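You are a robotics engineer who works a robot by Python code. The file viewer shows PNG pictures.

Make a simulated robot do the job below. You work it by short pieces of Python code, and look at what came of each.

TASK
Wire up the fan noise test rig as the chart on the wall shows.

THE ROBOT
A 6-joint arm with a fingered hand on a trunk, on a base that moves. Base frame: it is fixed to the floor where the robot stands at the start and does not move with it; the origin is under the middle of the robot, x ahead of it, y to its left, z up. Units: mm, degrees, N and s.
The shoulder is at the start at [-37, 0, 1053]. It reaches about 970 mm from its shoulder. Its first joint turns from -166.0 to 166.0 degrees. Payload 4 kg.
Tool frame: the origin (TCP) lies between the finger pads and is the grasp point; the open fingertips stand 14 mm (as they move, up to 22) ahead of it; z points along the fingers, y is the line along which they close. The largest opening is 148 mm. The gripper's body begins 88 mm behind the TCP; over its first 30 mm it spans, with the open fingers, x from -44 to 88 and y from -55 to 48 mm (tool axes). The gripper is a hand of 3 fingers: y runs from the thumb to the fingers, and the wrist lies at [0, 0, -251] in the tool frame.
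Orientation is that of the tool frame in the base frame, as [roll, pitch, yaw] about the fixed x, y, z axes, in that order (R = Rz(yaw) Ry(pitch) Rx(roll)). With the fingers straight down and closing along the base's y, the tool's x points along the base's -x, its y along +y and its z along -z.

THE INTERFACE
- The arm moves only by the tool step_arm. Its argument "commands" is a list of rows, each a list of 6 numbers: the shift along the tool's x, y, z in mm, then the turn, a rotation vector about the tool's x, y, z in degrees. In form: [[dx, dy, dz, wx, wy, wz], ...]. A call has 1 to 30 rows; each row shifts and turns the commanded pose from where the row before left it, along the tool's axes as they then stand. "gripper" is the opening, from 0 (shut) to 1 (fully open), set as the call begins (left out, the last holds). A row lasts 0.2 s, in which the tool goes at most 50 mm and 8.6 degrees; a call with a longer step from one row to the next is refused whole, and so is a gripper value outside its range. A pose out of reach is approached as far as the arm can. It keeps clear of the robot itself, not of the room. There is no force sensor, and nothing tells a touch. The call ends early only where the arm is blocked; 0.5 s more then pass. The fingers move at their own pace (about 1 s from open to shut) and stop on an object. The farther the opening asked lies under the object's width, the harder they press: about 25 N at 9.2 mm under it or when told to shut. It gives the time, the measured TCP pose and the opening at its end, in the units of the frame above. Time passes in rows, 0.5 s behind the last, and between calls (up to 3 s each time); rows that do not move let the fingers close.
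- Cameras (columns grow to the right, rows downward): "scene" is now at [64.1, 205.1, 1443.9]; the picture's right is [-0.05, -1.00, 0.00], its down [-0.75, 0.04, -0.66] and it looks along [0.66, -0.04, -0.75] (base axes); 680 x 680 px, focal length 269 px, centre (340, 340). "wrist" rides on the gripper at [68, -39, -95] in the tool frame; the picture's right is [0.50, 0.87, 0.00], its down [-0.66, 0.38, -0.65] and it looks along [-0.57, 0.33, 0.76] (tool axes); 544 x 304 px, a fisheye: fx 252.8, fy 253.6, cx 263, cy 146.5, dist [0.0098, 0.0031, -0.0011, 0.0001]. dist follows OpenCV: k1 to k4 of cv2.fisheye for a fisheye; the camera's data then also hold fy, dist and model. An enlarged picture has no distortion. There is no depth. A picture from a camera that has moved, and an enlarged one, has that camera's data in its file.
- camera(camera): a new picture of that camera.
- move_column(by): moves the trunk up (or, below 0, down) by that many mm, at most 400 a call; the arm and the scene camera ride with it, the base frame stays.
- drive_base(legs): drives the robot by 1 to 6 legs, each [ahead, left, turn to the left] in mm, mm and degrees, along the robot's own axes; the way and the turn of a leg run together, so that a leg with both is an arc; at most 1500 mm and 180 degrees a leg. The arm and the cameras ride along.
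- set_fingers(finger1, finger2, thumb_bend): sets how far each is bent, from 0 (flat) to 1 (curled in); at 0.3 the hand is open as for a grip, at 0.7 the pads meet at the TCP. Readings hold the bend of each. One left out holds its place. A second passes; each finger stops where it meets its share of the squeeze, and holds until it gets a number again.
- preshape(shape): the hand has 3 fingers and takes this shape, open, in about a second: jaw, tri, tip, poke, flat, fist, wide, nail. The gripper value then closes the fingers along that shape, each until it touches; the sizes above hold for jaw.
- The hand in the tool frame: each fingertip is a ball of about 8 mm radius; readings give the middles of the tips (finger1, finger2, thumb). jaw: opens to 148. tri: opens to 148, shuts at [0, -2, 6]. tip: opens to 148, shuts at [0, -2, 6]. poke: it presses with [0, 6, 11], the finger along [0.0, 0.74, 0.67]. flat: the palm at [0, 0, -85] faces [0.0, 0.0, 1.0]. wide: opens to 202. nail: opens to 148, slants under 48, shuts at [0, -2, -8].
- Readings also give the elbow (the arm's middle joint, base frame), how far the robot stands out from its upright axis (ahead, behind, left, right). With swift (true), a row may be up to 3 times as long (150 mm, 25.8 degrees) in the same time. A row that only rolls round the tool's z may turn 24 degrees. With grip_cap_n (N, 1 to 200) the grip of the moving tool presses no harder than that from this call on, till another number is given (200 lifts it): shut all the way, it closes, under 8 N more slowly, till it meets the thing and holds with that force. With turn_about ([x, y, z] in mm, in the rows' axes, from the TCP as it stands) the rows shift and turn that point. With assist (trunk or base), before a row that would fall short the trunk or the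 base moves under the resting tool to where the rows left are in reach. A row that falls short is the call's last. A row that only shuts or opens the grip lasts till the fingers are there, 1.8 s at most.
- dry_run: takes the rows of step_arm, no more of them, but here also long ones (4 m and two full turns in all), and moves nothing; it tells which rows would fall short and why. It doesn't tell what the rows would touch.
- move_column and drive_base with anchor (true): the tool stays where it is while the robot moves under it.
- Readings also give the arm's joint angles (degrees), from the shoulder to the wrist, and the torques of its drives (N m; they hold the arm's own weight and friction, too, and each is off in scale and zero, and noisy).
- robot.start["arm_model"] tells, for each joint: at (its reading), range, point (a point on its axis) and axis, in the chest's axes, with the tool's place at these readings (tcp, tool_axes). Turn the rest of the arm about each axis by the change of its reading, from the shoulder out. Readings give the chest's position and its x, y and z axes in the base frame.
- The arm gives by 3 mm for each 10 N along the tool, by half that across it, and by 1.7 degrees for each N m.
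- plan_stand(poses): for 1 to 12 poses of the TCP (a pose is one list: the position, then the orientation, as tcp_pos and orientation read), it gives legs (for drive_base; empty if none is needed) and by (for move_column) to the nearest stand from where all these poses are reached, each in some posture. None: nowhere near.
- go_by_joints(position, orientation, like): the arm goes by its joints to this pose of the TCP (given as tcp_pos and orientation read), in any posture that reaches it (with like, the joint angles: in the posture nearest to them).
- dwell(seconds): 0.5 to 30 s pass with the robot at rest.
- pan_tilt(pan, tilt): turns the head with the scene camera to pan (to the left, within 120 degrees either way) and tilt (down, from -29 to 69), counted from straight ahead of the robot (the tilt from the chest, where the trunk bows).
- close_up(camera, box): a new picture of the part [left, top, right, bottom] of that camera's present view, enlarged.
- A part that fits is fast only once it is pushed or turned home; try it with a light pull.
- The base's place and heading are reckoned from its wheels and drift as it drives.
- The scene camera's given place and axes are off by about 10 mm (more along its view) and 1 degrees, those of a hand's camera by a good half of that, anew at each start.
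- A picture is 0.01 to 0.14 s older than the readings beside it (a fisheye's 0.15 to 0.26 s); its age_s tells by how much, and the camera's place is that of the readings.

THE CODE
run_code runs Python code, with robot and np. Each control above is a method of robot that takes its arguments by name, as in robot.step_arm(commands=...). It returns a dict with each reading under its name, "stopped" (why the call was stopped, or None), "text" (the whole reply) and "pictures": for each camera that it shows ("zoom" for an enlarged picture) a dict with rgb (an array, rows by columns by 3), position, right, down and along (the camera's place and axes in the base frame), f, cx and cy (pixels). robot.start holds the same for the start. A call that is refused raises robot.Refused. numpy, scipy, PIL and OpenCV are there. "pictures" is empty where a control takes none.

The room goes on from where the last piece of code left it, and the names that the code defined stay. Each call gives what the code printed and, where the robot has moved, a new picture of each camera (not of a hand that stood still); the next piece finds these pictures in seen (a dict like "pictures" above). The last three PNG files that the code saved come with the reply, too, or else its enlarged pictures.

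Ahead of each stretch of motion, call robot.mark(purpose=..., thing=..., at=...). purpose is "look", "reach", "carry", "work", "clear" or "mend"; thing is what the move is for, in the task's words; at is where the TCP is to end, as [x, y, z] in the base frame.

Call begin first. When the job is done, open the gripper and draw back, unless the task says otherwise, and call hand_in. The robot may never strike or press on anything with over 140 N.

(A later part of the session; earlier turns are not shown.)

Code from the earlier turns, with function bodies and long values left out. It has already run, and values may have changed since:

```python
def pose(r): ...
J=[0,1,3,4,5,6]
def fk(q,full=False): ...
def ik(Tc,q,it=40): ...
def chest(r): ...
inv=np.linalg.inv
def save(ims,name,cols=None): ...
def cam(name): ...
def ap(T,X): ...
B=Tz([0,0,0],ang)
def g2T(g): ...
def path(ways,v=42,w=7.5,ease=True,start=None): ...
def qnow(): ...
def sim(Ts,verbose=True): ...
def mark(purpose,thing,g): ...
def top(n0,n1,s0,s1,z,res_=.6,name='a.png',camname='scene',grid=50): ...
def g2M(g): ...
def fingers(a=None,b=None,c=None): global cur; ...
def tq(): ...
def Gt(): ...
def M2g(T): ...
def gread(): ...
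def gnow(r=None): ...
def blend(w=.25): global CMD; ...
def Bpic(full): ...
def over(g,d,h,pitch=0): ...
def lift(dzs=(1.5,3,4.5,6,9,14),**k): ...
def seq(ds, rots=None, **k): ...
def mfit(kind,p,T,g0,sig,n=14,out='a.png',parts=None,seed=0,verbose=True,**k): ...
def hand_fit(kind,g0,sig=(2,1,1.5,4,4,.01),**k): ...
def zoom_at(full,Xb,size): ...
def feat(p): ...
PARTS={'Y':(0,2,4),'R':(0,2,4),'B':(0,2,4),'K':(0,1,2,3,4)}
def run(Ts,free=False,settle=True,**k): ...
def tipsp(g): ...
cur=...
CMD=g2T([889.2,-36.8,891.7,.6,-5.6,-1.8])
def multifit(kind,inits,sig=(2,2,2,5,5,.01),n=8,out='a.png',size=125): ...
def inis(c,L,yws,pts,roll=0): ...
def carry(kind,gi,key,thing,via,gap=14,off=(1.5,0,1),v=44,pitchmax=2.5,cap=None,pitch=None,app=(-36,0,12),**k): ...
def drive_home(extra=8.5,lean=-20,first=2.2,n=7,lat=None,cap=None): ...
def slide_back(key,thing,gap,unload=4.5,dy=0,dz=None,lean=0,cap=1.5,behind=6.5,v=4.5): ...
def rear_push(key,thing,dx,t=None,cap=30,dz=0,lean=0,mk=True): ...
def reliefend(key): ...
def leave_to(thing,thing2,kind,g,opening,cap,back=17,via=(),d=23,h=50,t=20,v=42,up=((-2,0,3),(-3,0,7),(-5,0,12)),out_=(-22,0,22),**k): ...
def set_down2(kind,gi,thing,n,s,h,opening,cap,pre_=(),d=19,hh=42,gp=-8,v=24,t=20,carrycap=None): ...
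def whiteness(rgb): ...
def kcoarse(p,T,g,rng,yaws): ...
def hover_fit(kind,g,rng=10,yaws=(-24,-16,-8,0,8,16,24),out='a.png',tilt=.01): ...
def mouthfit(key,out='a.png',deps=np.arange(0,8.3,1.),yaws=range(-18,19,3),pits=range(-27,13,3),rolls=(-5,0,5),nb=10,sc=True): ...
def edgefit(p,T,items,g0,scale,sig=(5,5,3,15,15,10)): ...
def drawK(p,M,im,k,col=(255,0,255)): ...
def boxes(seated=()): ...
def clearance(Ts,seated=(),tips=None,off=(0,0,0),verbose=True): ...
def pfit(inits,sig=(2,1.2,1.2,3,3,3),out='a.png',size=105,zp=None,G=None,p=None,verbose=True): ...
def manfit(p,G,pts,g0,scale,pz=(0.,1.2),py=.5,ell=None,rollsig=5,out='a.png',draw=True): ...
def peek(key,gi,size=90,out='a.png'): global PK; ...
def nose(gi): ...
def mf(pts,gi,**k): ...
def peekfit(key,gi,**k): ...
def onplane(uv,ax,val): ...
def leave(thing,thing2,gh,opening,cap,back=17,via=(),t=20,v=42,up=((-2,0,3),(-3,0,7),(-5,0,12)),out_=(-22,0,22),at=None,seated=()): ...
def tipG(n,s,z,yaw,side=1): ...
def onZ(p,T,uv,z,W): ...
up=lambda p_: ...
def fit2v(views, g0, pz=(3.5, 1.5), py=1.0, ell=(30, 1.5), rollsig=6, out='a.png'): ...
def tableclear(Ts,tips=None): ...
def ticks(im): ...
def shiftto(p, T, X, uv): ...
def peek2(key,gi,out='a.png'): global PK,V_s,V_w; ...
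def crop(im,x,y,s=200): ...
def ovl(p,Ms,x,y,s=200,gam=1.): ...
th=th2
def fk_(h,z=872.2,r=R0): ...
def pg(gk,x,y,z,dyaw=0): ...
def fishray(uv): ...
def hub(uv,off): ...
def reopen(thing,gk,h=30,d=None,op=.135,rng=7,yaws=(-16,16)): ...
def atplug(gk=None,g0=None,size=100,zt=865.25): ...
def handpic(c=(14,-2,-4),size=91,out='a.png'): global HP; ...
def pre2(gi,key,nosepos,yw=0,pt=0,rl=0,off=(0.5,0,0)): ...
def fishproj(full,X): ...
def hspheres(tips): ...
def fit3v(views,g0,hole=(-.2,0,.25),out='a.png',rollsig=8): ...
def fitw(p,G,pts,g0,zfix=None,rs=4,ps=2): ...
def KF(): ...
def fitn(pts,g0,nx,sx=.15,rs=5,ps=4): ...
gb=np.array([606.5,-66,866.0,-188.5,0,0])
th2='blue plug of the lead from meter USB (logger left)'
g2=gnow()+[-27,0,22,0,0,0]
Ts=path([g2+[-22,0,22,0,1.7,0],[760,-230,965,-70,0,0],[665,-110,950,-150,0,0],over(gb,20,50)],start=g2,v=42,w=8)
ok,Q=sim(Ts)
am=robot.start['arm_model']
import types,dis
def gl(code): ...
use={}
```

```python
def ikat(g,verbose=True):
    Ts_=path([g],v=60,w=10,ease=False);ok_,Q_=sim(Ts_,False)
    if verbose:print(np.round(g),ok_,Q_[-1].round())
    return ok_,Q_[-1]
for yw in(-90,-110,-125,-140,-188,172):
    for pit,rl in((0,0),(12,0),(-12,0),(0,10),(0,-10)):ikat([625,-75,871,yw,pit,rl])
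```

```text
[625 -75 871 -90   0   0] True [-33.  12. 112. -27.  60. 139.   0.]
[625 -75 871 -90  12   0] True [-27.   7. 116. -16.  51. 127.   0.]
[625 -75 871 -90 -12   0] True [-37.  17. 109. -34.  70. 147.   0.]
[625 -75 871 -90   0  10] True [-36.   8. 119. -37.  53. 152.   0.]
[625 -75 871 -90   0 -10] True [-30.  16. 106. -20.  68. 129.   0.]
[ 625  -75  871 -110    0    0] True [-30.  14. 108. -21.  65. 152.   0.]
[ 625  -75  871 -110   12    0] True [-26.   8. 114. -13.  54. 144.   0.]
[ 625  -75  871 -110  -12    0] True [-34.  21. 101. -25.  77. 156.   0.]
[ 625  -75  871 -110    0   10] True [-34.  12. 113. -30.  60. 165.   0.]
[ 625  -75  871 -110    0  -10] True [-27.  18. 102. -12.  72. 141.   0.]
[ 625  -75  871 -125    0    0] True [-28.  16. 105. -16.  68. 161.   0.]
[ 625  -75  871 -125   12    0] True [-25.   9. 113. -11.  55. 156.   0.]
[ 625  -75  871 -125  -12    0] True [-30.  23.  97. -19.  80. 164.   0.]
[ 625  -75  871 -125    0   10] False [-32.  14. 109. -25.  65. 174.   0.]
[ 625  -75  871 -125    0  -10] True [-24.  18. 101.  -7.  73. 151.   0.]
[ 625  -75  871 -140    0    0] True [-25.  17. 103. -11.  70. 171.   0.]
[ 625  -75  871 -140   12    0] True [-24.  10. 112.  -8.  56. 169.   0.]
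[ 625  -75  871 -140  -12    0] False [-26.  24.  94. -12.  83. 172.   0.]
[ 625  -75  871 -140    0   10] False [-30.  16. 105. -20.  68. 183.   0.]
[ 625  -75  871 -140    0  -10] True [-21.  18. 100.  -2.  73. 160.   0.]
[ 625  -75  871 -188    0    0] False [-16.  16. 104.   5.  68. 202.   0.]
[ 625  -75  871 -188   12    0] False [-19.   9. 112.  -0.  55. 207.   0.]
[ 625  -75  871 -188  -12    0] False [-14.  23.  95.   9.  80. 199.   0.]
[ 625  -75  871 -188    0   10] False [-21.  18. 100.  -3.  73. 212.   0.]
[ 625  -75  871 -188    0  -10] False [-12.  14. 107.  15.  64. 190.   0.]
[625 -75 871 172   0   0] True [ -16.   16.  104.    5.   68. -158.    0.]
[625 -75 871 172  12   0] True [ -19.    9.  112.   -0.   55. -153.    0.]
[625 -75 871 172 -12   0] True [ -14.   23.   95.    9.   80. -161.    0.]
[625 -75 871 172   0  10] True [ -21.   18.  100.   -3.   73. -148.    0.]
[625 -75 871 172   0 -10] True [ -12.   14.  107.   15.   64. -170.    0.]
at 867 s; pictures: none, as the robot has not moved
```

```python
ikat([622,240,871,-90,0,0]);ikat([622,240,871,-85,0,0]);ikat([622,240,871,-90,10,0]);ikat([643,231,871,-90,0,0])
def ikfrom(ds,dn,g,qs=(0,15,100,0,65,100),dz=0):
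    Cb=inv(B)@chest(cur);Cb[:3,3]+=[dn,ds,dz];q_,e_=ik(inv(Cb)@inv(B)@g2T(g),np.array(qs,float),100);return np.r_[q_,e_].round()
print('shoulder',ap(inv(B)@chest(cur),[30,0,0]).round())
for ds in(200,300,350,400):
    print(ds,'B1a',ikfrom(ds,0,[625,-70,871,-188,0,0],(10,15,100,10,65,165)),'lL',ikfrom(ds,0,[890,13,908,0,0,0],(0,25,85,0,40,0)),'K1b',ikfrom(ds,0,[622,240,871,-90,0,0]),'cS',ikfrom(ds,0,[890,-377,903,0,0,0],(30,35,60,30,50,-50)))
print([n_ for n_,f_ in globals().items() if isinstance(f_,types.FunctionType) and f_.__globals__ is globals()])
```

```text
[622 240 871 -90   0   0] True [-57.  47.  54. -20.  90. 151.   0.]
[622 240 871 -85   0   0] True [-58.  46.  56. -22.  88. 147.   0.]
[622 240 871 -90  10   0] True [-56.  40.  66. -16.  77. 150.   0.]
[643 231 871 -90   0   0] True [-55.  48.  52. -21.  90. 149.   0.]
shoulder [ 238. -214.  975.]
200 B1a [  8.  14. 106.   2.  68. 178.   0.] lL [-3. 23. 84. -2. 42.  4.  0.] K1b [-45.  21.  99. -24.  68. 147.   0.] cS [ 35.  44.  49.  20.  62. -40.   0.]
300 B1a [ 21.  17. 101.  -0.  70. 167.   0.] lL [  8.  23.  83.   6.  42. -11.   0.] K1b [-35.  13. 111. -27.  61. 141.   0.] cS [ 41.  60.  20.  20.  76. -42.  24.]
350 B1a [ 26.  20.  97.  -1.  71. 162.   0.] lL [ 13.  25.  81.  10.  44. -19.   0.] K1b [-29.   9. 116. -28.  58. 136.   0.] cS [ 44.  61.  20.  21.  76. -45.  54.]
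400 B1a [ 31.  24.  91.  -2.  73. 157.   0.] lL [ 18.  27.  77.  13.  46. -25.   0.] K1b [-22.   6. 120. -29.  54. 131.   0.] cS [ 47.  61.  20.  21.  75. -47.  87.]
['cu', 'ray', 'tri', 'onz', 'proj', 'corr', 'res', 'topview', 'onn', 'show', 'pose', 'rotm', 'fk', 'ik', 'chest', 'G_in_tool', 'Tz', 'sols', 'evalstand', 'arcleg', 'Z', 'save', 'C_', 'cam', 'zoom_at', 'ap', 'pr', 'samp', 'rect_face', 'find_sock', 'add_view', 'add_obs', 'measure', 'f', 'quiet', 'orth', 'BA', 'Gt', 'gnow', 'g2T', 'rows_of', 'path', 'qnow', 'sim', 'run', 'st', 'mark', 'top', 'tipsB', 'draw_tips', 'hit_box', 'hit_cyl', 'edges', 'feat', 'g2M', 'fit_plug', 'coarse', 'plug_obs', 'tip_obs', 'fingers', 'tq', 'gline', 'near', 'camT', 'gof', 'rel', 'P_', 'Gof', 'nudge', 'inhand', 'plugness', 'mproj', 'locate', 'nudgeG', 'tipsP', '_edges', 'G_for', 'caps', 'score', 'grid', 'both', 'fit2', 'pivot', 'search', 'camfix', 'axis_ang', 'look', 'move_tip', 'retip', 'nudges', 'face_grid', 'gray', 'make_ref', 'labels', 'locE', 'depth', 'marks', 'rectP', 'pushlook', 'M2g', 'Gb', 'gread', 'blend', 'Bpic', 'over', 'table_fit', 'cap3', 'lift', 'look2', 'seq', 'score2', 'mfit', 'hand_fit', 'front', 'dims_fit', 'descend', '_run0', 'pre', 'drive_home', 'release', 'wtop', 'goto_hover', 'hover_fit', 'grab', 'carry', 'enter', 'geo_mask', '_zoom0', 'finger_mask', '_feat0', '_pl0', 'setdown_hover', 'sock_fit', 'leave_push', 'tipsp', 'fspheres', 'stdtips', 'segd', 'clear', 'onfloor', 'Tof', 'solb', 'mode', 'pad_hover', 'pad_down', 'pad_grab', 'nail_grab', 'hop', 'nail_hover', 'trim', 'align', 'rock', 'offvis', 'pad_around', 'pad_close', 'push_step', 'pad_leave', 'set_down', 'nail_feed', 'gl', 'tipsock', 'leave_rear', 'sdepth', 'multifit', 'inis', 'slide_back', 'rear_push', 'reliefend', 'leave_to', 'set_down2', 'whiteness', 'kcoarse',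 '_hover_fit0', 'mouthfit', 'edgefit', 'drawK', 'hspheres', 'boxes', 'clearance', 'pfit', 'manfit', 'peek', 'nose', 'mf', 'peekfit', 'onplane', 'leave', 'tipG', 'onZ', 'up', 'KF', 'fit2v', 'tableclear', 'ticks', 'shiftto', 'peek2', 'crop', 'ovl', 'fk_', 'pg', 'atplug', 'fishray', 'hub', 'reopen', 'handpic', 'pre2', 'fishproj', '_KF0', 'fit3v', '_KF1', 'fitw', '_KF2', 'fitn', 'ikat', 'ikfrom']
at 867 s; pictures: none, as the robot has not moved
```

```python
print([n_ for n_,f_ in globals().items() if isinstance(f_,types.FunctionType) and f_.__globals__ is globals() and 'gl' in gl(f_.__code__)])
seq([[1.5,0,0]],[(0,-1.3,0)]);tq()
gr=np.r_[ap(g2M(gb),[-17,0,0])[:2],872.3,-8.5,0,0]
ok=leave(th,th2,gr+[0,0,36,0,0,0],.168,30,back=19,via=([760,-230,950,-7,0,0],[660,-110,935,-8,0,0]),at=gr);print(ok)
gb=hover_fit('B',gb,rng=8,yaws=(-8,0,8))
```

```text
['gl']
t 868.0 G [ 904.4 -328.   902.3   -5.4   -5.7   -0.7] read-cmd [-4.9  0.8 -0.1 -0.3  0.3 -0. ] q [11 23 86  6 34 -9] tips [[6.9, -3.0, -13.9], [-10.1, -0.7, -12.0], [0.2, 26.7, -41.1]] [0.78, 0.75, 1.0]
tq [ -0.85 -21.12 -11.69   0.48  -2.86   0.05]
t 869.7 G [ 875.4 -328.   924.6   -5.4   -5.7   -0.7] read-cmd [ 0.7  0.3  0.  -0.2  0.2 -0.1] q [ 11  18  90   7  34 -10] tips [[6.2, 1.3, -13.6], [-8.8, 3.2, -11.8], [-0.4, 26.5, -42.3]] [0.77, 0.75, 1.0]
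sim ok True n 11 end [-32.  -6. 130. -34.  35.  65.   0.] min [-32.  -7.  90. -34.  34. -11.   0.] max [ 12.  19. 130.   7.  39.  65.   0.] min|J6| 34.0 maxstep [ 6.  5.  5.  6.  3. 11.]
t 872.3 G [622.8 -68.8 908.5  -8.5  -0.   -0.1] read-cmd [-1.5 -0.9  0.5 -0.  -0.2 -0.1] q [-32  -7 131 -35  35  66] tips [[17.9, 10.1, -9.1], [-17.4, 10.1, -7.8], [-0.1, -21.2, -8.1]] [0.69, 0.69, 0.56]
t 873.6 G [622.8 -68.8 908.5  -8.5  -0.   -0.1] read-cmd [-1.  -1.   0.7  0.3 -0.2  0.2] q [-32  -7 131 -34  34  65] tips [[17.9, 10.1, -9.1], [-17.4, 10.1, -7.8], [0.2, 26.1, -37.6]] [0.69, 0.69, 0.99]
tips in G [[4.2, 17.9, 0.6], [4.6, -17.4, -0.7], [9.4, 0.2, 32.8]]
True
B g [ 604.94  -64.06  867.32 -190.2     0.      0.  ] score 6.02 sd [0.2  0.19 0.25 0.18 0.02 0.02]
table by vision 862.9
at 874 s; pictures: scene, wrist, a.png
```

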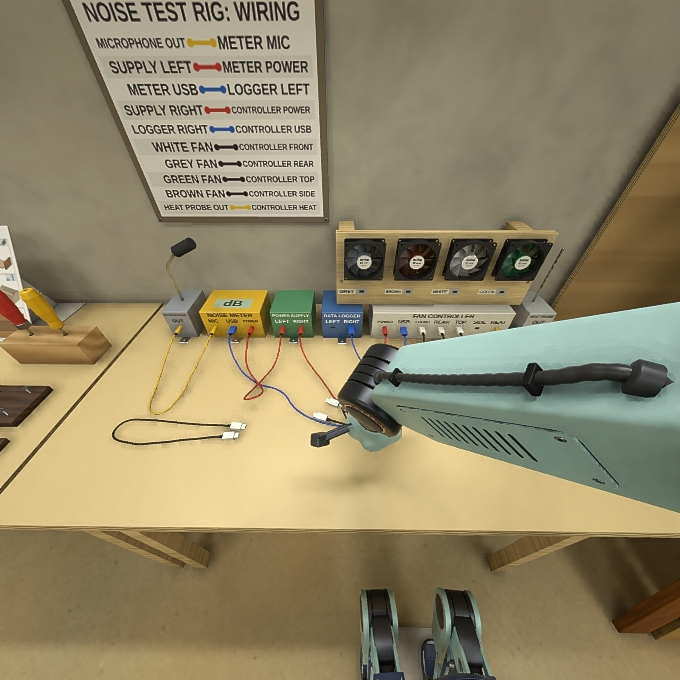

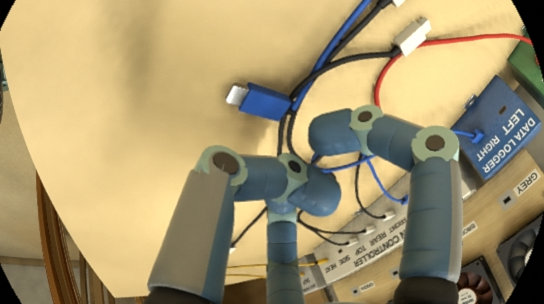

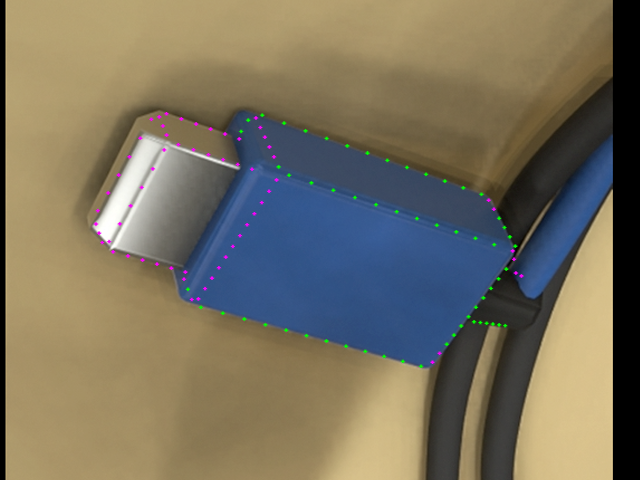

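```python
full=cam('wrist');T=Bpic(full);p=zoom_at(full,ap(T@g2M(gb),[-10,0,0]),91)
g1=mfit('B',p,T,gb+[0,0,-1,0,4,0],(2,2,1.5,3,4,4),n=8,parts=PARTS['B'],out='a.png');print(g1,ap(g2M(g1),[-17,0,0]))
fs_=cam('scene');save(up(zoom_at(fs_,ap(B,[910,-290,900]),24)),'b.png')
```

```text
B g [ 604.09  -64.99  865.45 -185.93    7.2    -0.11] score 6.94 sd [0.22 0.24 0.35 0.24 0.37 0.48]
[ 604.09  -64.99  865.45 -185.93    7.2    -0.11] [620.87 -66.73 867.58]
at 874 s; pictures: a.png, b.png
```

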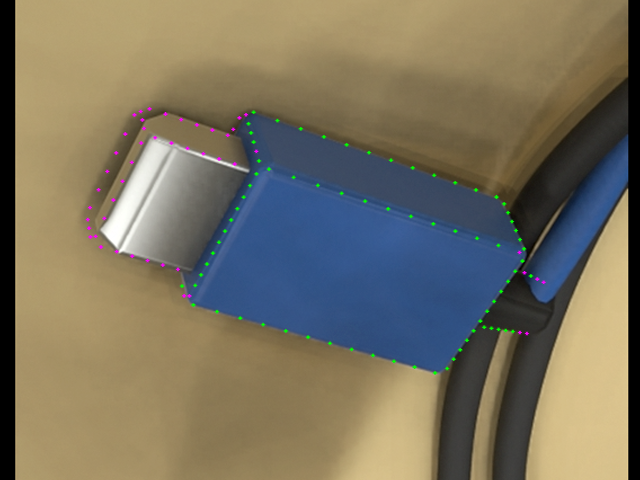

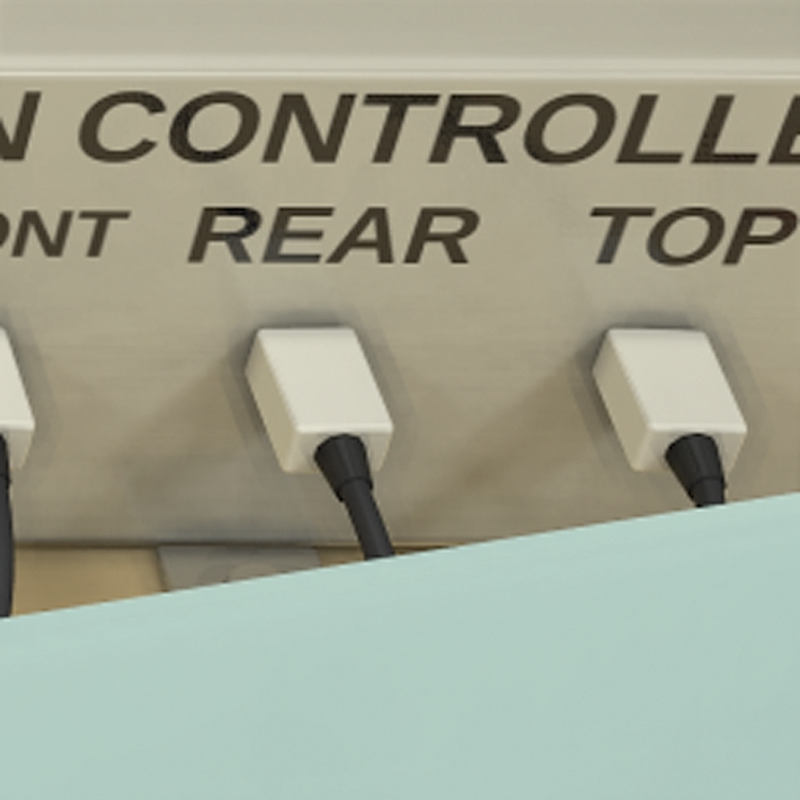

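```python
gb=g1;c_=ap(g2M(gb),[-15.8,0,0]);gr=np.array([c_[0],c_[1],872.2,gb[3]+180,0,0])
Ts=path([gr+[0,0,14,0,0,0],gr],v=14,w=8);ok=sim(Ts)[0]
mark('reach',th2,gr);run(Ts,grip_cap_n=20);tq()
g0=M2g(inv(g2M(gread()))@g2M(gb));print(g0)
g1=hand_fit('B',g0,sig=(1.5,1.5,1.5,1.5,1,1),n=6,parts=PARTS['B']);print(tipsp(g1))
```

```text
sim ok True n 4 end [-31.  -3. 133. -40.  28.  69.   0.] min [-32.  -6. 130. -40.  28.  65.   0.] max [-31.  -3. 133. -34.  35.  69.   0.] min|J6| 28.0 maxstep [0. 1. 1. 2. 2. 2.]
t 875.3 G [619.7 -66.6 872.2  -5.9   0.   -0. ] read-cmd [-0.9 -0.3  1.3 -0.1 -0.2  0. ] q [-31  -3 134 -40  28  70] tips [[17.9, 10.1, -9.1], [-17.4, 10.1, -7.8], [-0.1, 27.1, -39.0]] [0.69, 0.69, 1.0]
tq [-0.7  -9.83 -5.94 -0.11 -0.15  0.04]
[ -14.89    0.37   -7.95 -179.89    7.     -0.11]
B g [ -15.54   -1.53   -7.48 -178.56    7.58   -0.52] score 4.99 sd [0.9  0.68 0.84 0.51 0.68 0.62]
[[-21.1, -19.0, 5.1], [-20.5, 16.3, 4.3]]
at 875 s; pictures: scene, wrist, a.png
```

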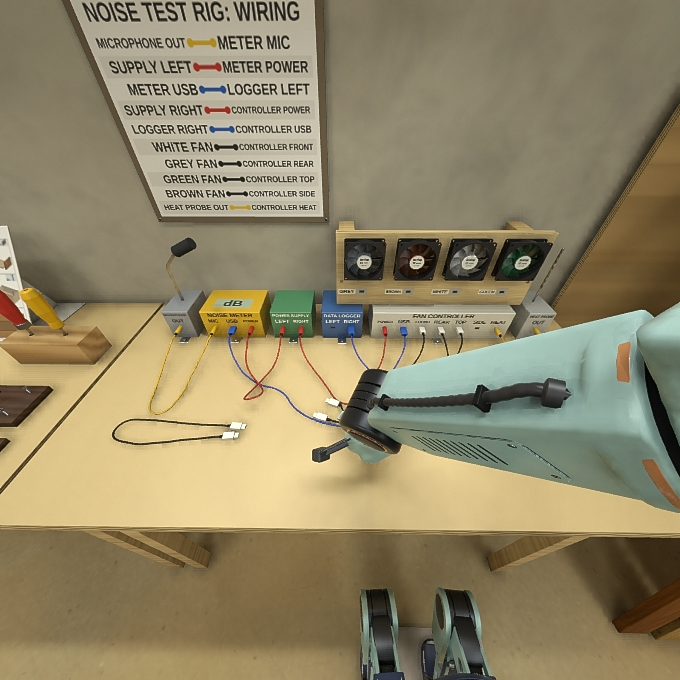

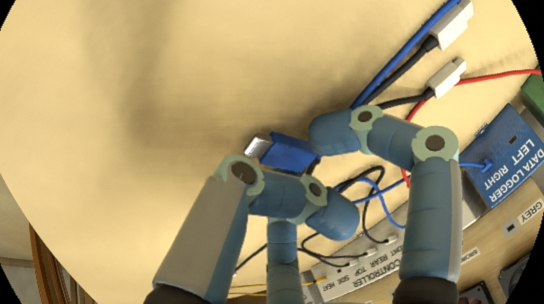

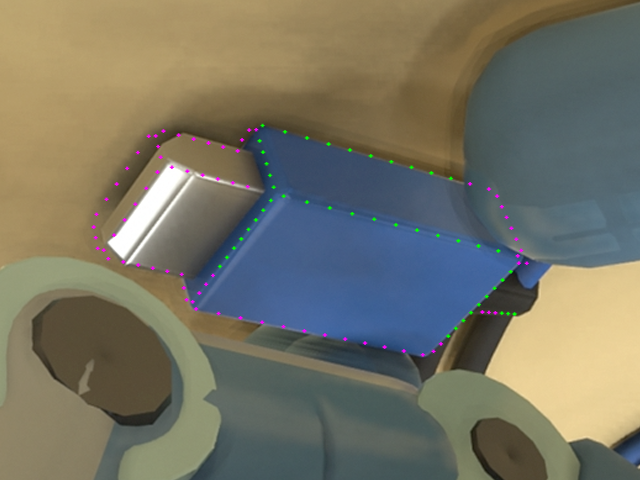

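```python
fingers(.97,None,.97);tq()
mark('carry',th2,[790,-18,875]);lift((3,7,12,16))
g1=hand_fit('B',g1+[0,1,2,0,0,0],sig=(2,2,2,5,6,5),n=10,parts=PARTS['B']);print(tipsp(g1))
```

```text
t 876.4 G [619.7 -66.6 872.2  -5.9   0.   -0. ] read-cmd [-0.8 -0.2  1.4 -0.1 -0.2  0. ] q [-31  -3 134 -40  28  70] tips [[15.1, 4.9, -8.5], [-13.6, 4.8, -6.3], [-0.1, 27.1, -39.0]] [0.71, 0.71, 1.0]
tips in G [[-0.5, 15.1, -1.8], [0.1, -13.6, -3.9], [9.9, -0.1, 34.5]]
tq [-0.76 -9.71 -5.48 -0.12 -0.12  0.04]
t 877.7 G [619.7 -66.6 888.2  -5.9   0.   -0. ] read-cmd [ 1.6  0.2  0.1 -0.1 -0.2  0. ] q [-31  -5 133 -37  30  66] tips [[15.1, 4.9, -8.5], [-13.6, 4.8, -6.3], [0.0, 28.1, -42.4]] [0.71, 0.71, 1.0]
tq [-0.95 -8.94 -5.75 -0.21 -0.19  0.1 ]
[[-0.5, 15.1, -1.8], [0.1, -13.6, -3.9], [9.7, 0.0, 38.0]]
B g [ -18.98    0.83   -8.29 -182.02    3.56   -1.95] score 5.49 sd [0.46 0.38 0.47 0.28 0.39 0.68]
[[-18.3, -15.1, 4.9], [-19.8, 13.6, 3.6]]
at 878 s; pictures: scene, wrist, a.png
```

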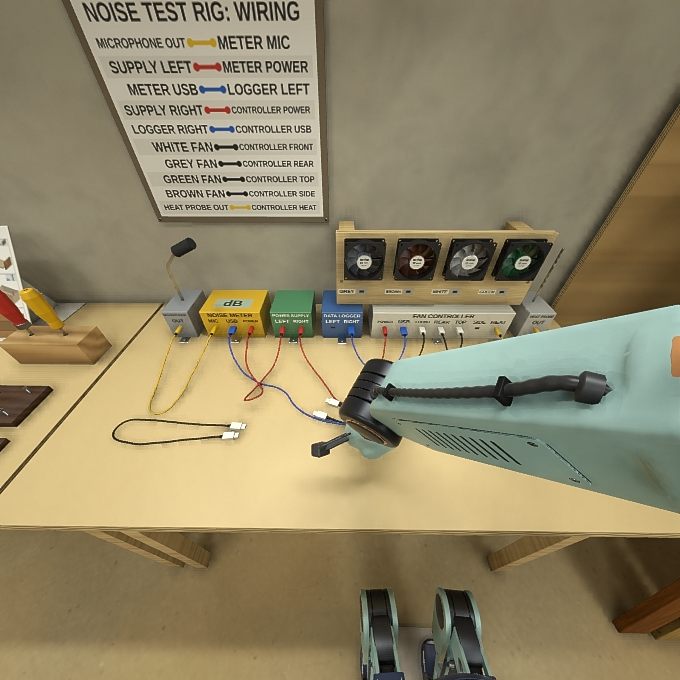

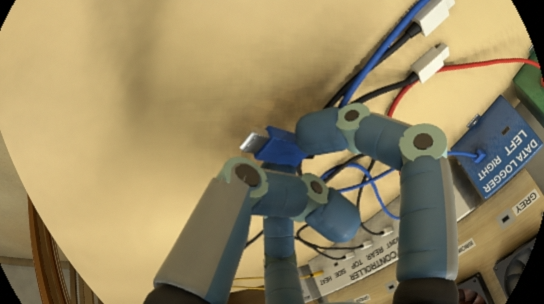

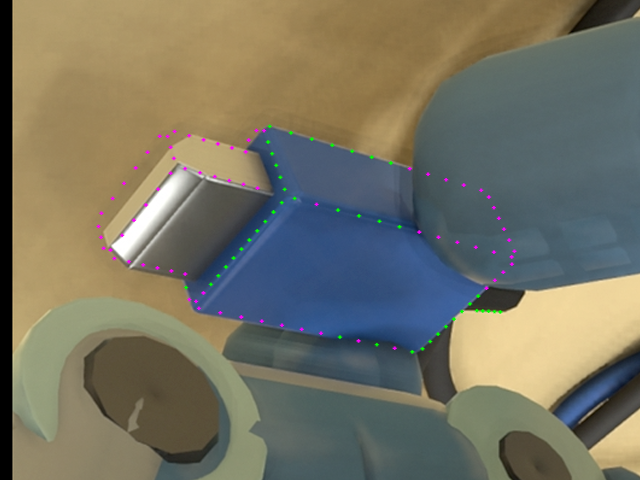

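```python
gi=g1;Ts=path([[630,-66,915,20,0,0],[680,-62,975,85,0,0]],v=20,w=8);ok=sim(Ts)[0]
if ok:run(Ts,free=True)
p=cam('scene');save(up(zoom_at(p,ap(B,[710,0,890]),150)),'a.png')
```

```text
sim ok True n 13 end [-10.   1. 106.  21.  58. -86.   0.] min [-31.  -9. 106. -37.  27. -86.   0.] max [-10.   1. 132.  21.  58.  66.   0.] min|J6| 27.0 maxstep [ 2.  2.  4.  9.  5. 17.]
t 880.9 G [680.  -62.1 975.3  84.9  -0.    0. ] read-cmd [ 0.1 -0.3  0.8 -0.3 -0.1  0.1] q [-10   1 106  21  58 -86] tips [[15.1, 4.9, -8.5], [-13.6, 4.8, -6.3], [0.0, 28.1, -42.4]] [0.71, 0.71, 1.0]
at 881 s; pictures: scene, wrist, a.png
```

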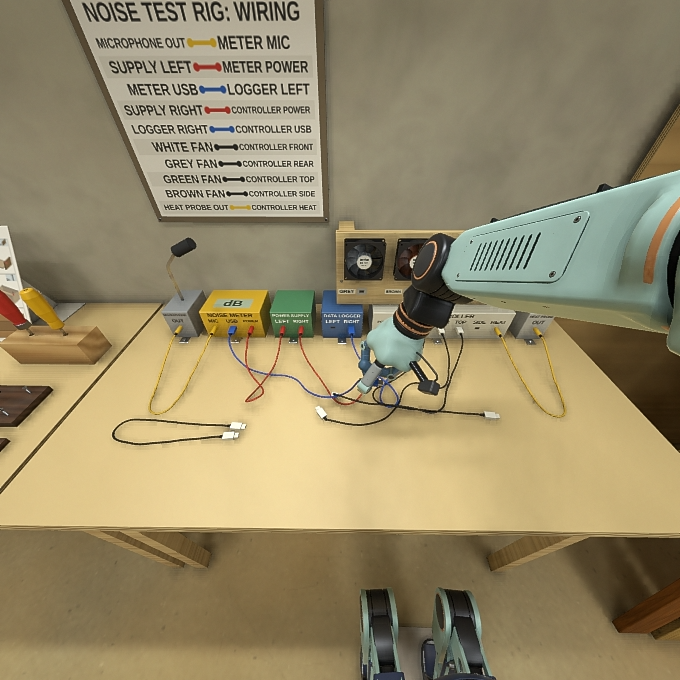

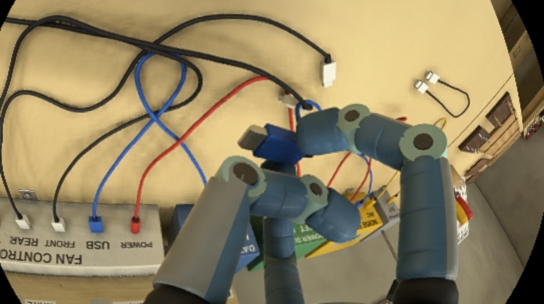

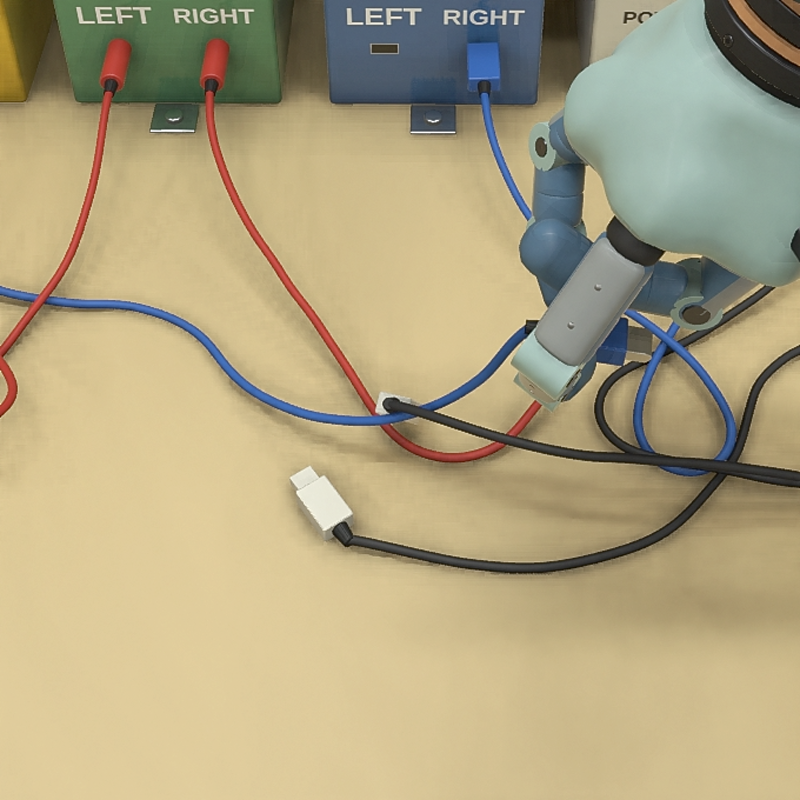

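```python
Ts=path([[700,-15,998,105,0,0],[745,42,1000,128,0,0]],v=20,w=8);ok=sim(Ts)[0]
if ok:run(Ts,free=True)
p=cam('scene');save(up(zoom_at(p,ap(B,[720,20,890]),150)),'a.png')
```

```text
sim ok True n 8 end [ -21.   24.   67.   15.   84. -110.    0.] min [ -21.    1.   67.   15.   58. -110.    0.] max [-10.  24. 106.  21.  84. -86.   0.] min|J6| 58.0 maxstep [2. 4. 7. 1. 4. 4.]
t 883.6 G [ 744.9   42.  1000.1  128.     0.1    0. ] read-cmd [-0.3 -0.1  0.2  0.   0.1  0.1] q [ -21   24   67   15   84 -110] tips [[15.1, 4.9, -8.5], [-13.6, 4.8, -6.3], [0.0, 28.1, -42.4]] [0.71, 0.71, 1.0]
at 884 s; pictures: scene, wrist, a.png
```

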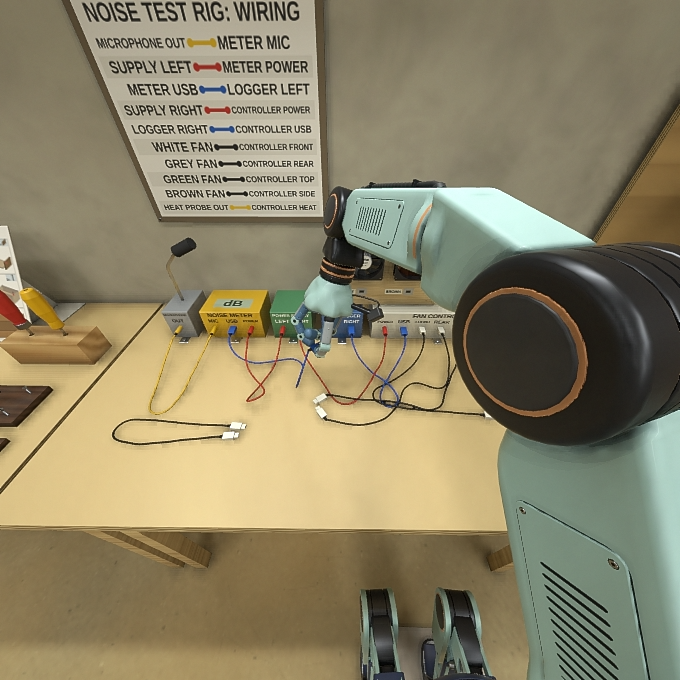

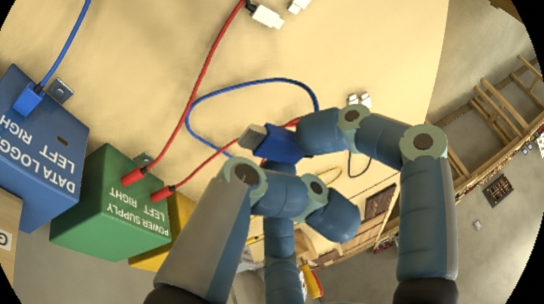

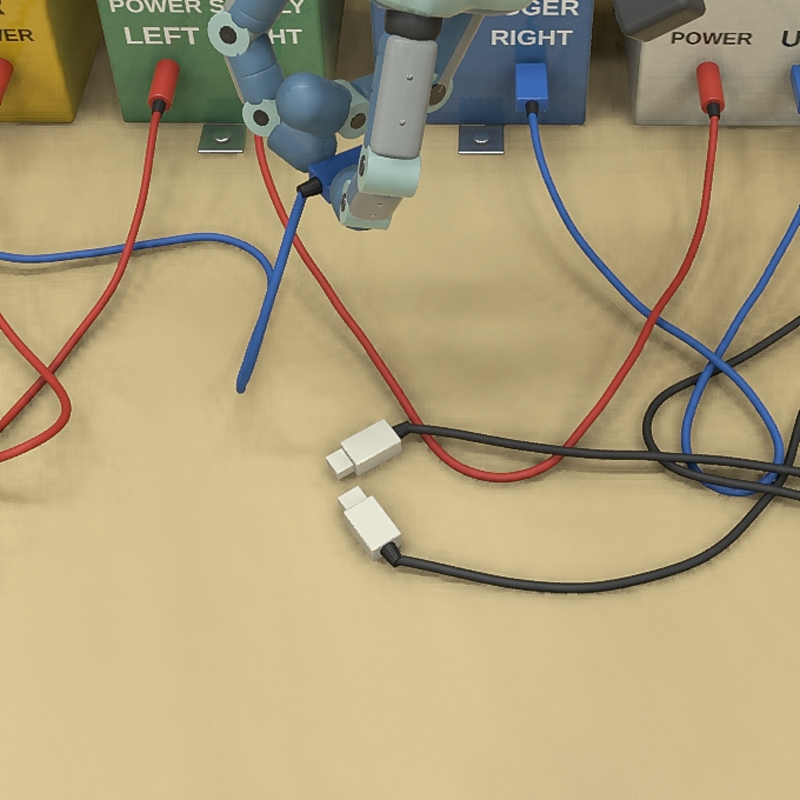

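```python
g1=hand_fit('B',gi,sig=(2,2,2,5,6,5),n=8,parts=PARTS['B']);gi=g1;print(tipsp(g1))
gt=np.array([796.5,-5,872.3,147,4,1.5]);M=g2M(gt)@g2M(gi);print(M2g(M),ap(M,[-27.7,0,0]))
Ts=path([[765,24,950,138,1,0],[788,1,895,146,4,1.5],gt+[-1,.7,7,0,0,0],gt],v=22,w=8);ok=sim(Ts)[0]
def wristclear(Ts):
    ex=np.array([(0,0,-92,46),(0,0,-136,48),(0,0,-190,46),(0,0,-251,58),(68,-39,-95,24),(50,-29,-105,14)],float);out={}
    for i,T in enumerate(Ts):
        P=ap(inv(B)@T,ex[:,:3])
        for k_,(lo,hi) in {**boxes(),'left':([920,-70,861],[1000,420,955])}.items():
            d_=np.linalg.norm(np.maximum(0,np.maximum(np.array(lo)-P,P-np.array(hi))),axis=1)-ex[:,3];j=d_.argmin()
            if d_[j]<out.get(k_,(40,))[0]:out[k_]=(round(float(d_[j]),1),i,int(j))
    print('wrist',out);return min([v[0] for v in out.values()]+[40])
wristclear(Ts)
```

```text
B g [ -20.69    1.85   -9.08 -182.      5.54   -1.04] score 6.65 sd [0.42 0.37 0.42 0.28 0.32 0.69]
[[-20.3, -14.0, 5.1], [-21.8, 14.7, 3.4]]
[813.2  -18.33 864.73 -35.14   1.49  -2.4 ] [790.56  -2.4  865.45]
sim ok True n 8 end [ -17.   38.   61.    8.   81. -132.    0.] min [ -21.   24.   61.    8.   81. -132.    0.] max [ -17.   38.   67.   15.   84. -110.    0.] min|J6| 81.0 maxstep [1. 2. 1. 2. 1. 4.]
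wrist {'fan_grey': (11.4, 8, 3), 'board': (36.4, 8, 3)}
at 884 s; pictures: a.png
```

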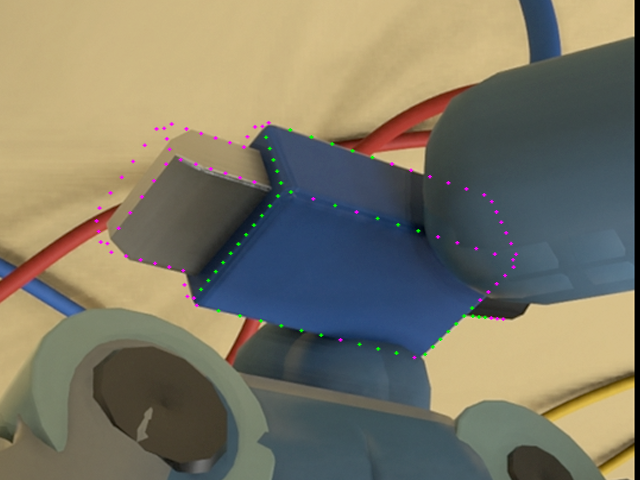

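```python
gt=np.array([794,-4,872.2,147,7,-1]);M=g2M(gt)@g2M(gi);print(M2g(M),ap(M,[-27.7,0,0]))
Ts=path([[765,24,950,138,3,0],[786,2,895,146,7,-1],gt+[-1,.7,7,0,0,0],gt],v=22,w=8);ok=sim(Ts)[0];wc=wristclear(Ts)
gb=M2g(M);gb[2]=865.75;gb[4:]=0
T1=g2T(gt+[0,0,1.5,0,0,0]);g2=gt+[-2,1,20,0,-2,0];gh=over(gb,19,44)
Ts2=[g2T(gt),T1,g2T(g2)]+path([[778,0,918,100,4,0],[780,-2,918,20,0,0],gh],start=g2,v=20,w=8.3,ease=False)[1:];wc2=wristclear(Ts2);tableclear(Ts2[2:])
if ok and wc>15 and wc2>15:
    mark('carry',th2,gt);run(Ts,free=True);tq()
    mark('reach',th2,over(gb,23,6));Ts2[0]=CMD;run(Ts2,gripper=.168,grip_cap_n=30,free=True,settle=False);fingers(None,1.0,None);blend(.3)
    gb=hover_fit('B',gb,rng=14)
```

```text
[811.23 -17.21 865.67 -34.89  -1.42   0.19] [788.52  -1.36 864.99]
sim ok True n 8 end [ -17.   35.   67.    7.   75. -133.    0.] min [ -21.   24.   66.    7.   75. -133.    0.] max [ -17.   35.   67.   15.   84. -110.    0.] min|J6| 75.0 maxstep [1. 2. 1. 2. 3. 4.]
wrist {'fan_grey': (29.5, 8, 3)}
wrist {'fan_grey': (24.7, 2, 3)}
table clearance 18.5 0 15
t 886.0 G [794.   -3.8 872.5 147.    7.   -1. ] read-cmd [-0.   0.5  0.8  0.1  0.1 -0.1] q [ -17   35   67    7   74 -133] tips [[14.7, 5.9, -7.4], [-14.0, 4.1, -7.8], [0.0, 28.1, -42.4]] [0.71, 0.71, 1.0]
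tq [ -0.95 -20.76  -6.25  -0.18  -0.11   0.11]
t 891.3 G [795.8  -6.5 909.6 -34.9   0.1   0. ] read-cmd [ 0.5 -0.5 -0.4 -0.1  0.2 -0. ] q [-30  22  87 -29  55  80] tips [[18.0, 10.2, -8.2], [-18.0, 10.1, -7.6], [-0.3, -20.1, -8.5]] [0.69, 0.68, 0.57]
t 892.5 G [795.8  -6.5 909.6 -34.9   0.1   0. ] read-cmd [ 0.5 -0.5 -0.2 -0.   0.3 -0.1] q [-30  22  88 -29  55  80] tips [[18.0, 10.2, -8.2], [-18.0, 10.1, -7.6], [0.0, 25.4, -38.7]] [0.69, 0.68, 0.99]
tips in G [[4.6, 18.0, -0.3], [4.7, -18.0, -0.9], [8.4, 0.0, 33.6]]
B g [793.03 -35.14 865.75 -58.89   0.     0.  ] score 1.47 sd [3.   3.   3.   4.5  0.02 0.02]
table by vision 861.3
at 892 s; pictures: scene, wrist, a.png
```

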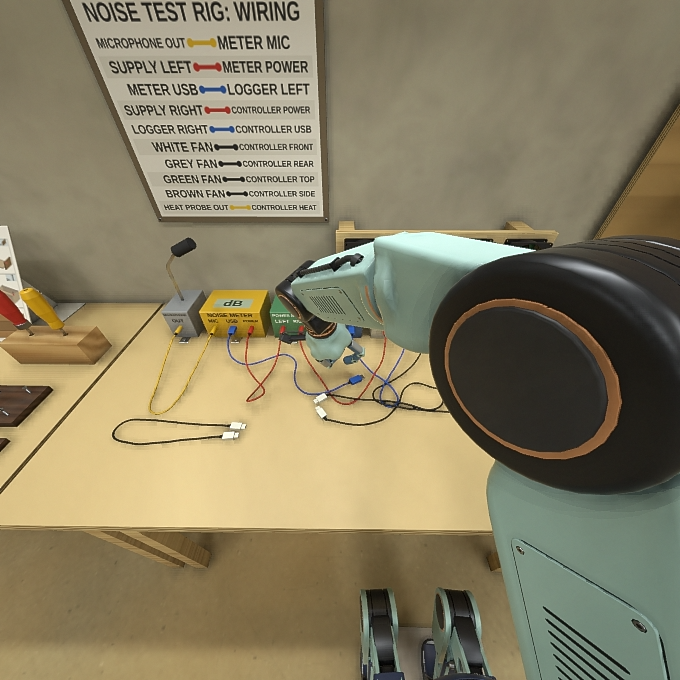

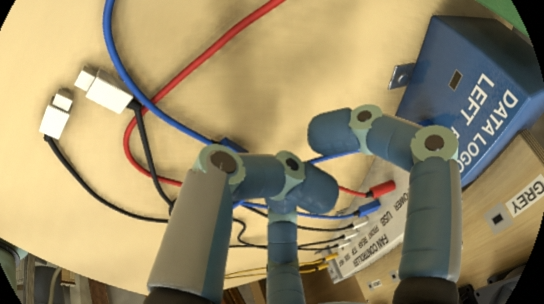

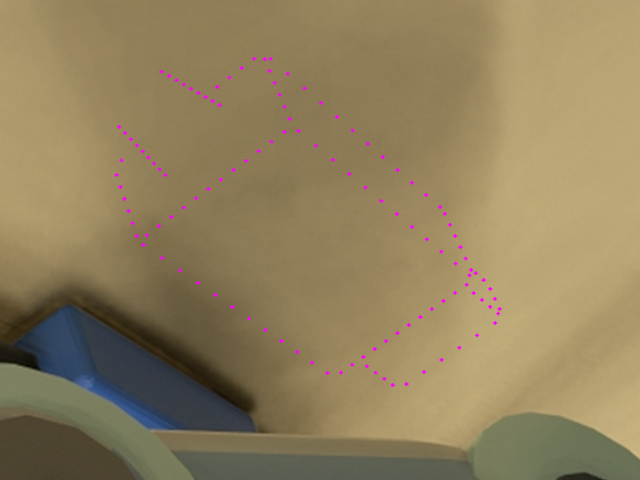

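```python
top(660,900,-160,160,866,res_=.3,name='a.png',grid=20)
```

```text
px->n=900-0.3*y, s=160-0.3*x
at 892 s; pictures: a.png
```

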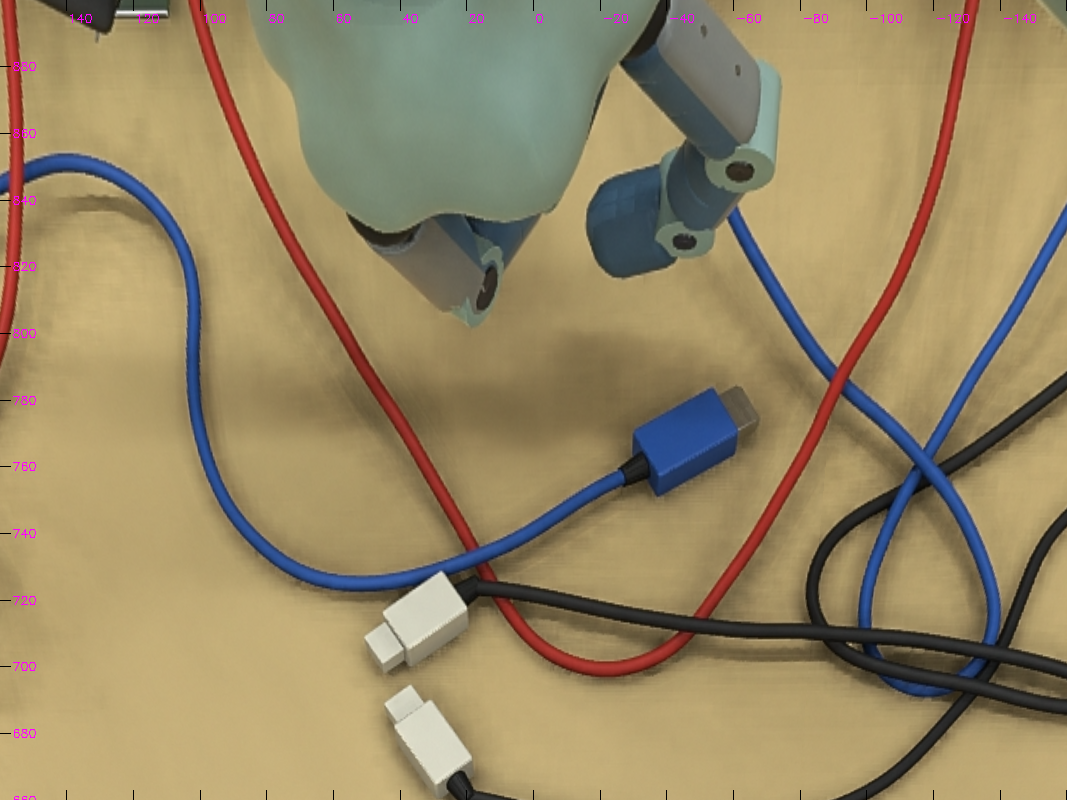

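```python
gb=np.array([773.5,-56,865.75,-62,0,0]);gh=over(gb,22,30)
Ts=path([gh],v=16,w=8);ok=sim(Ts)[0];mark('reach',th2,over(gb,23.5,6))
if ok:run(Ts);gb=hover_fit('B',gb,rng=7,yaws=(-8,0,8))
```

```text
sim ok True n 5 end [-30.  22.  89. -30.  62. 106.   0.] min [-31.  22.  87. -30.  55.  80.   0.] max [-30.  22.  89. -29.  62. 106.   0.] min|J6| 55.0 maxstep [0. 0. 1. 0. 2. 7.]
t 894.3 G [763.2 -36.6 895.8 -62.   -0.    0. ] read-cmd [ 0.5  0.2 -0.6  0.3  0.   0.1] q [-30  22  90 -30  62 106] tips [[18.0, 10.2, -8.2], [-18.0, 10.1, -7.6], [0.7, 28.4, -38.9]] [0.69, 0.68, 1.0]
B g [773.23 -57.   866.21 -58.31   0.     0.  ] score 6.58 sd [0.05 0.23 0.19 0.13 0.02 0.02]
table by vision 861.8
at 894 s; pictures: scene, wrist, a.png
```

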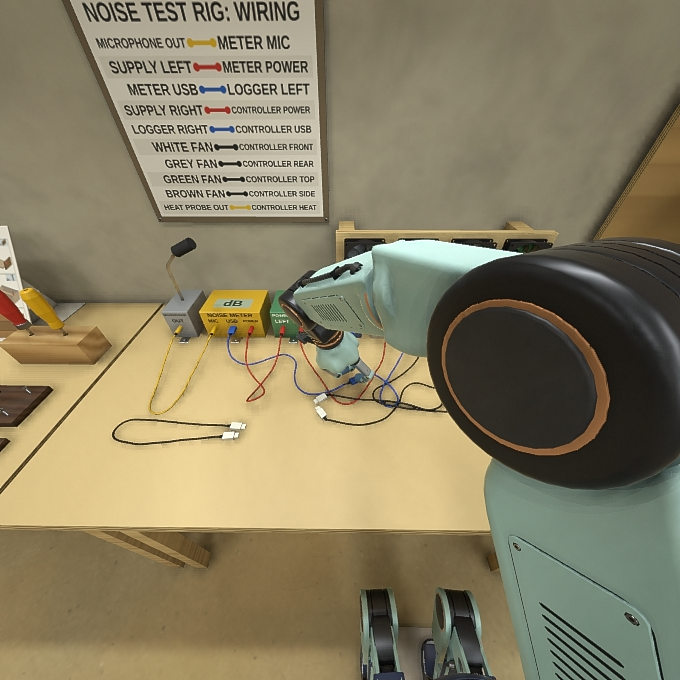

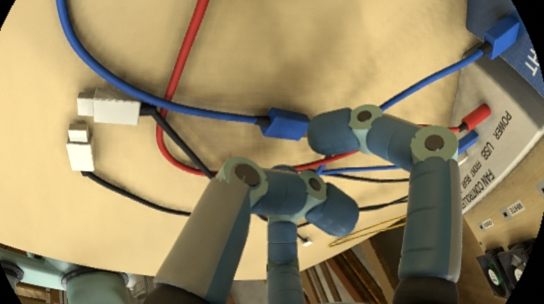

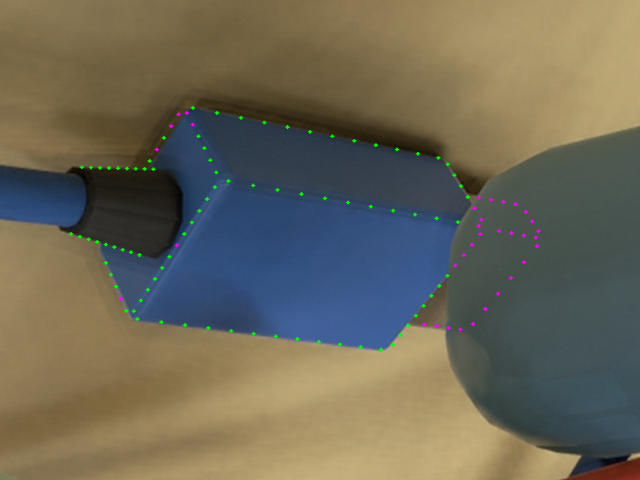

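```python
gb[2]=865.75;gh=over(gb,29.8,5.6);mark('reach',th2,gh)
Ts=path([over(gb,29.8,15),gh],v=12,w=8);ok=sim(Ts)[0];run(Ts,grip_cap_n=20);tq()
g0=M2g(inv(g2M(gread()))@g2M(gb));print(g0)
g1=hand_fit('B',g0,sig=(1.5,1.5,.7,1.5,.01,.01),n=6,parts=PARTS['B']);print(tipsp(g1))
```

```text
sim ok True n 4 end [-31.  23.  93. -31.  58. 106.   0.] min [-31.  22.  89. -31.  58. 105.   0.] max [-30.  23.  93. -30.  62. 106.   0.] min|J6| 58.0 maxstep [0. 1. 2. 1. 2. 1.]
t 896.0 G [757.6 -31.6 871.4 -58.3   0.   -0. ] read-cmd [ 0.6 -1.2  0.1 -0.4 -0.1  0.1] q [-31  23  93 -31  58 106] tips [[18.0, 10.2, -8.2], [-18.0, 10.1, -7.6], [-0.4, 28.2, -38.4]] [0.69, 0.68, 1.0]
tq [ -1.56 -18.77  -6.76  -0.27   0.11   0.05]
[28.45  0.36 -5.75  0.43  0.1  -0.1 ]
B g [29.49 -0.18 -5.41  0.36  0.1  -0.1 ] score 5.27 sd [0.33 0.28 0.22 0.23 0.02 0.02]
[[-24.8, 18.3, 5.1], [-24.9, -17.7, 4.5]]
at 896 s; pictures: scene, wrist, a.png
```

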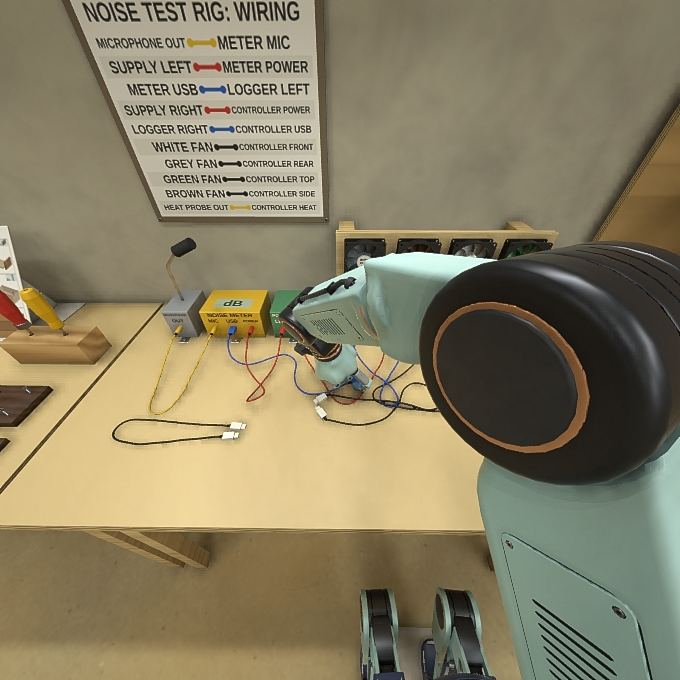

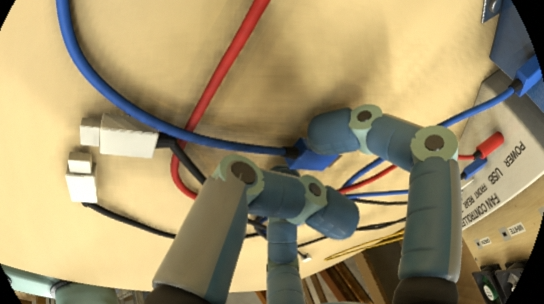

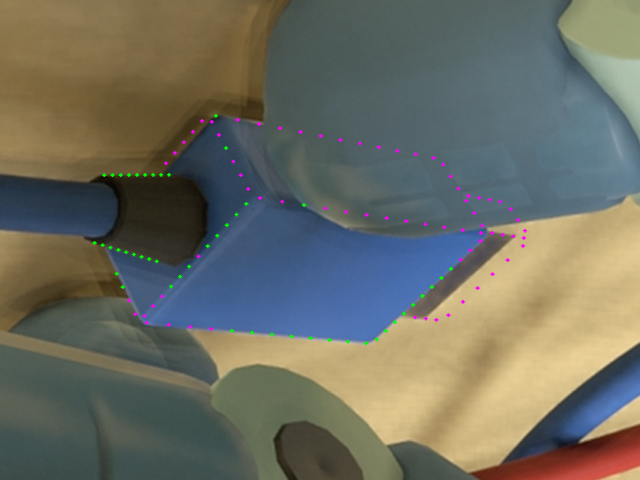

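```python
fingers(.97,None,.97);tq()
mark('carry',th2,[875,13,908]);lift((2.5,6,11,16))
g1=hand_fit('B',g1+[-1.5,0,-1,0,0,0],sig=(2,2,2,6,5,5),n=12,parts=PARTS['B']);print(tipsp(g1))
```

```text
t 897.0 G [757.6 -31.6 871.4 -58.3   0.   -0. ] read-cmd [ 0.5 -1.2  0.4 -0.4 -0.1  0.1] q [-31  23  93 -31  58 106] tips [[14.3, 4.4, -8.7], [-14.7, 4.6, -7.5], [0.2, 27.1, -39.0]] [0.72, 0.71, 1.0]
tips in G [[-1.1, 14.3, -1.8], [-0.5, -14.7, -2.8], [9.9, 0.2, 34.5]]
tq [ -1.61 -18.37  -6.3   -0.27   0.08   0.06]
t 898.3 G [757.6 -31.6 887.4 -58.3   0.   -0. ] read-cmd [ 2.3  0.6 -0.  -0.4 -0.1  0.1] q [-31  22  92 -31  60 105] tips [[14.3, 5.5, -8.8], [-14.7, 4.6, -7.5], [-0.5, 27.3, -41.2]] [0.72, 0.71, 1.0]
tq [ -1.58 -18.2   -6.88  -0.31   0.07   0.07]
[[-0.1, 14.3, -1.3], [-0.5, -14.7, -2.8], [9.3, -0.5, 36.6]]
B g [24.72  0.47 -6.55  0.94  3.15  2.42] score 5.32 sd [0.66 0.5  0.41 0.41 0.54 1.1 ]
[[-24.8, 14.4, 3.3], [-25.6, -14.6, 2.9]]
at 898 s; pictures: scene, wrist, a.png
```

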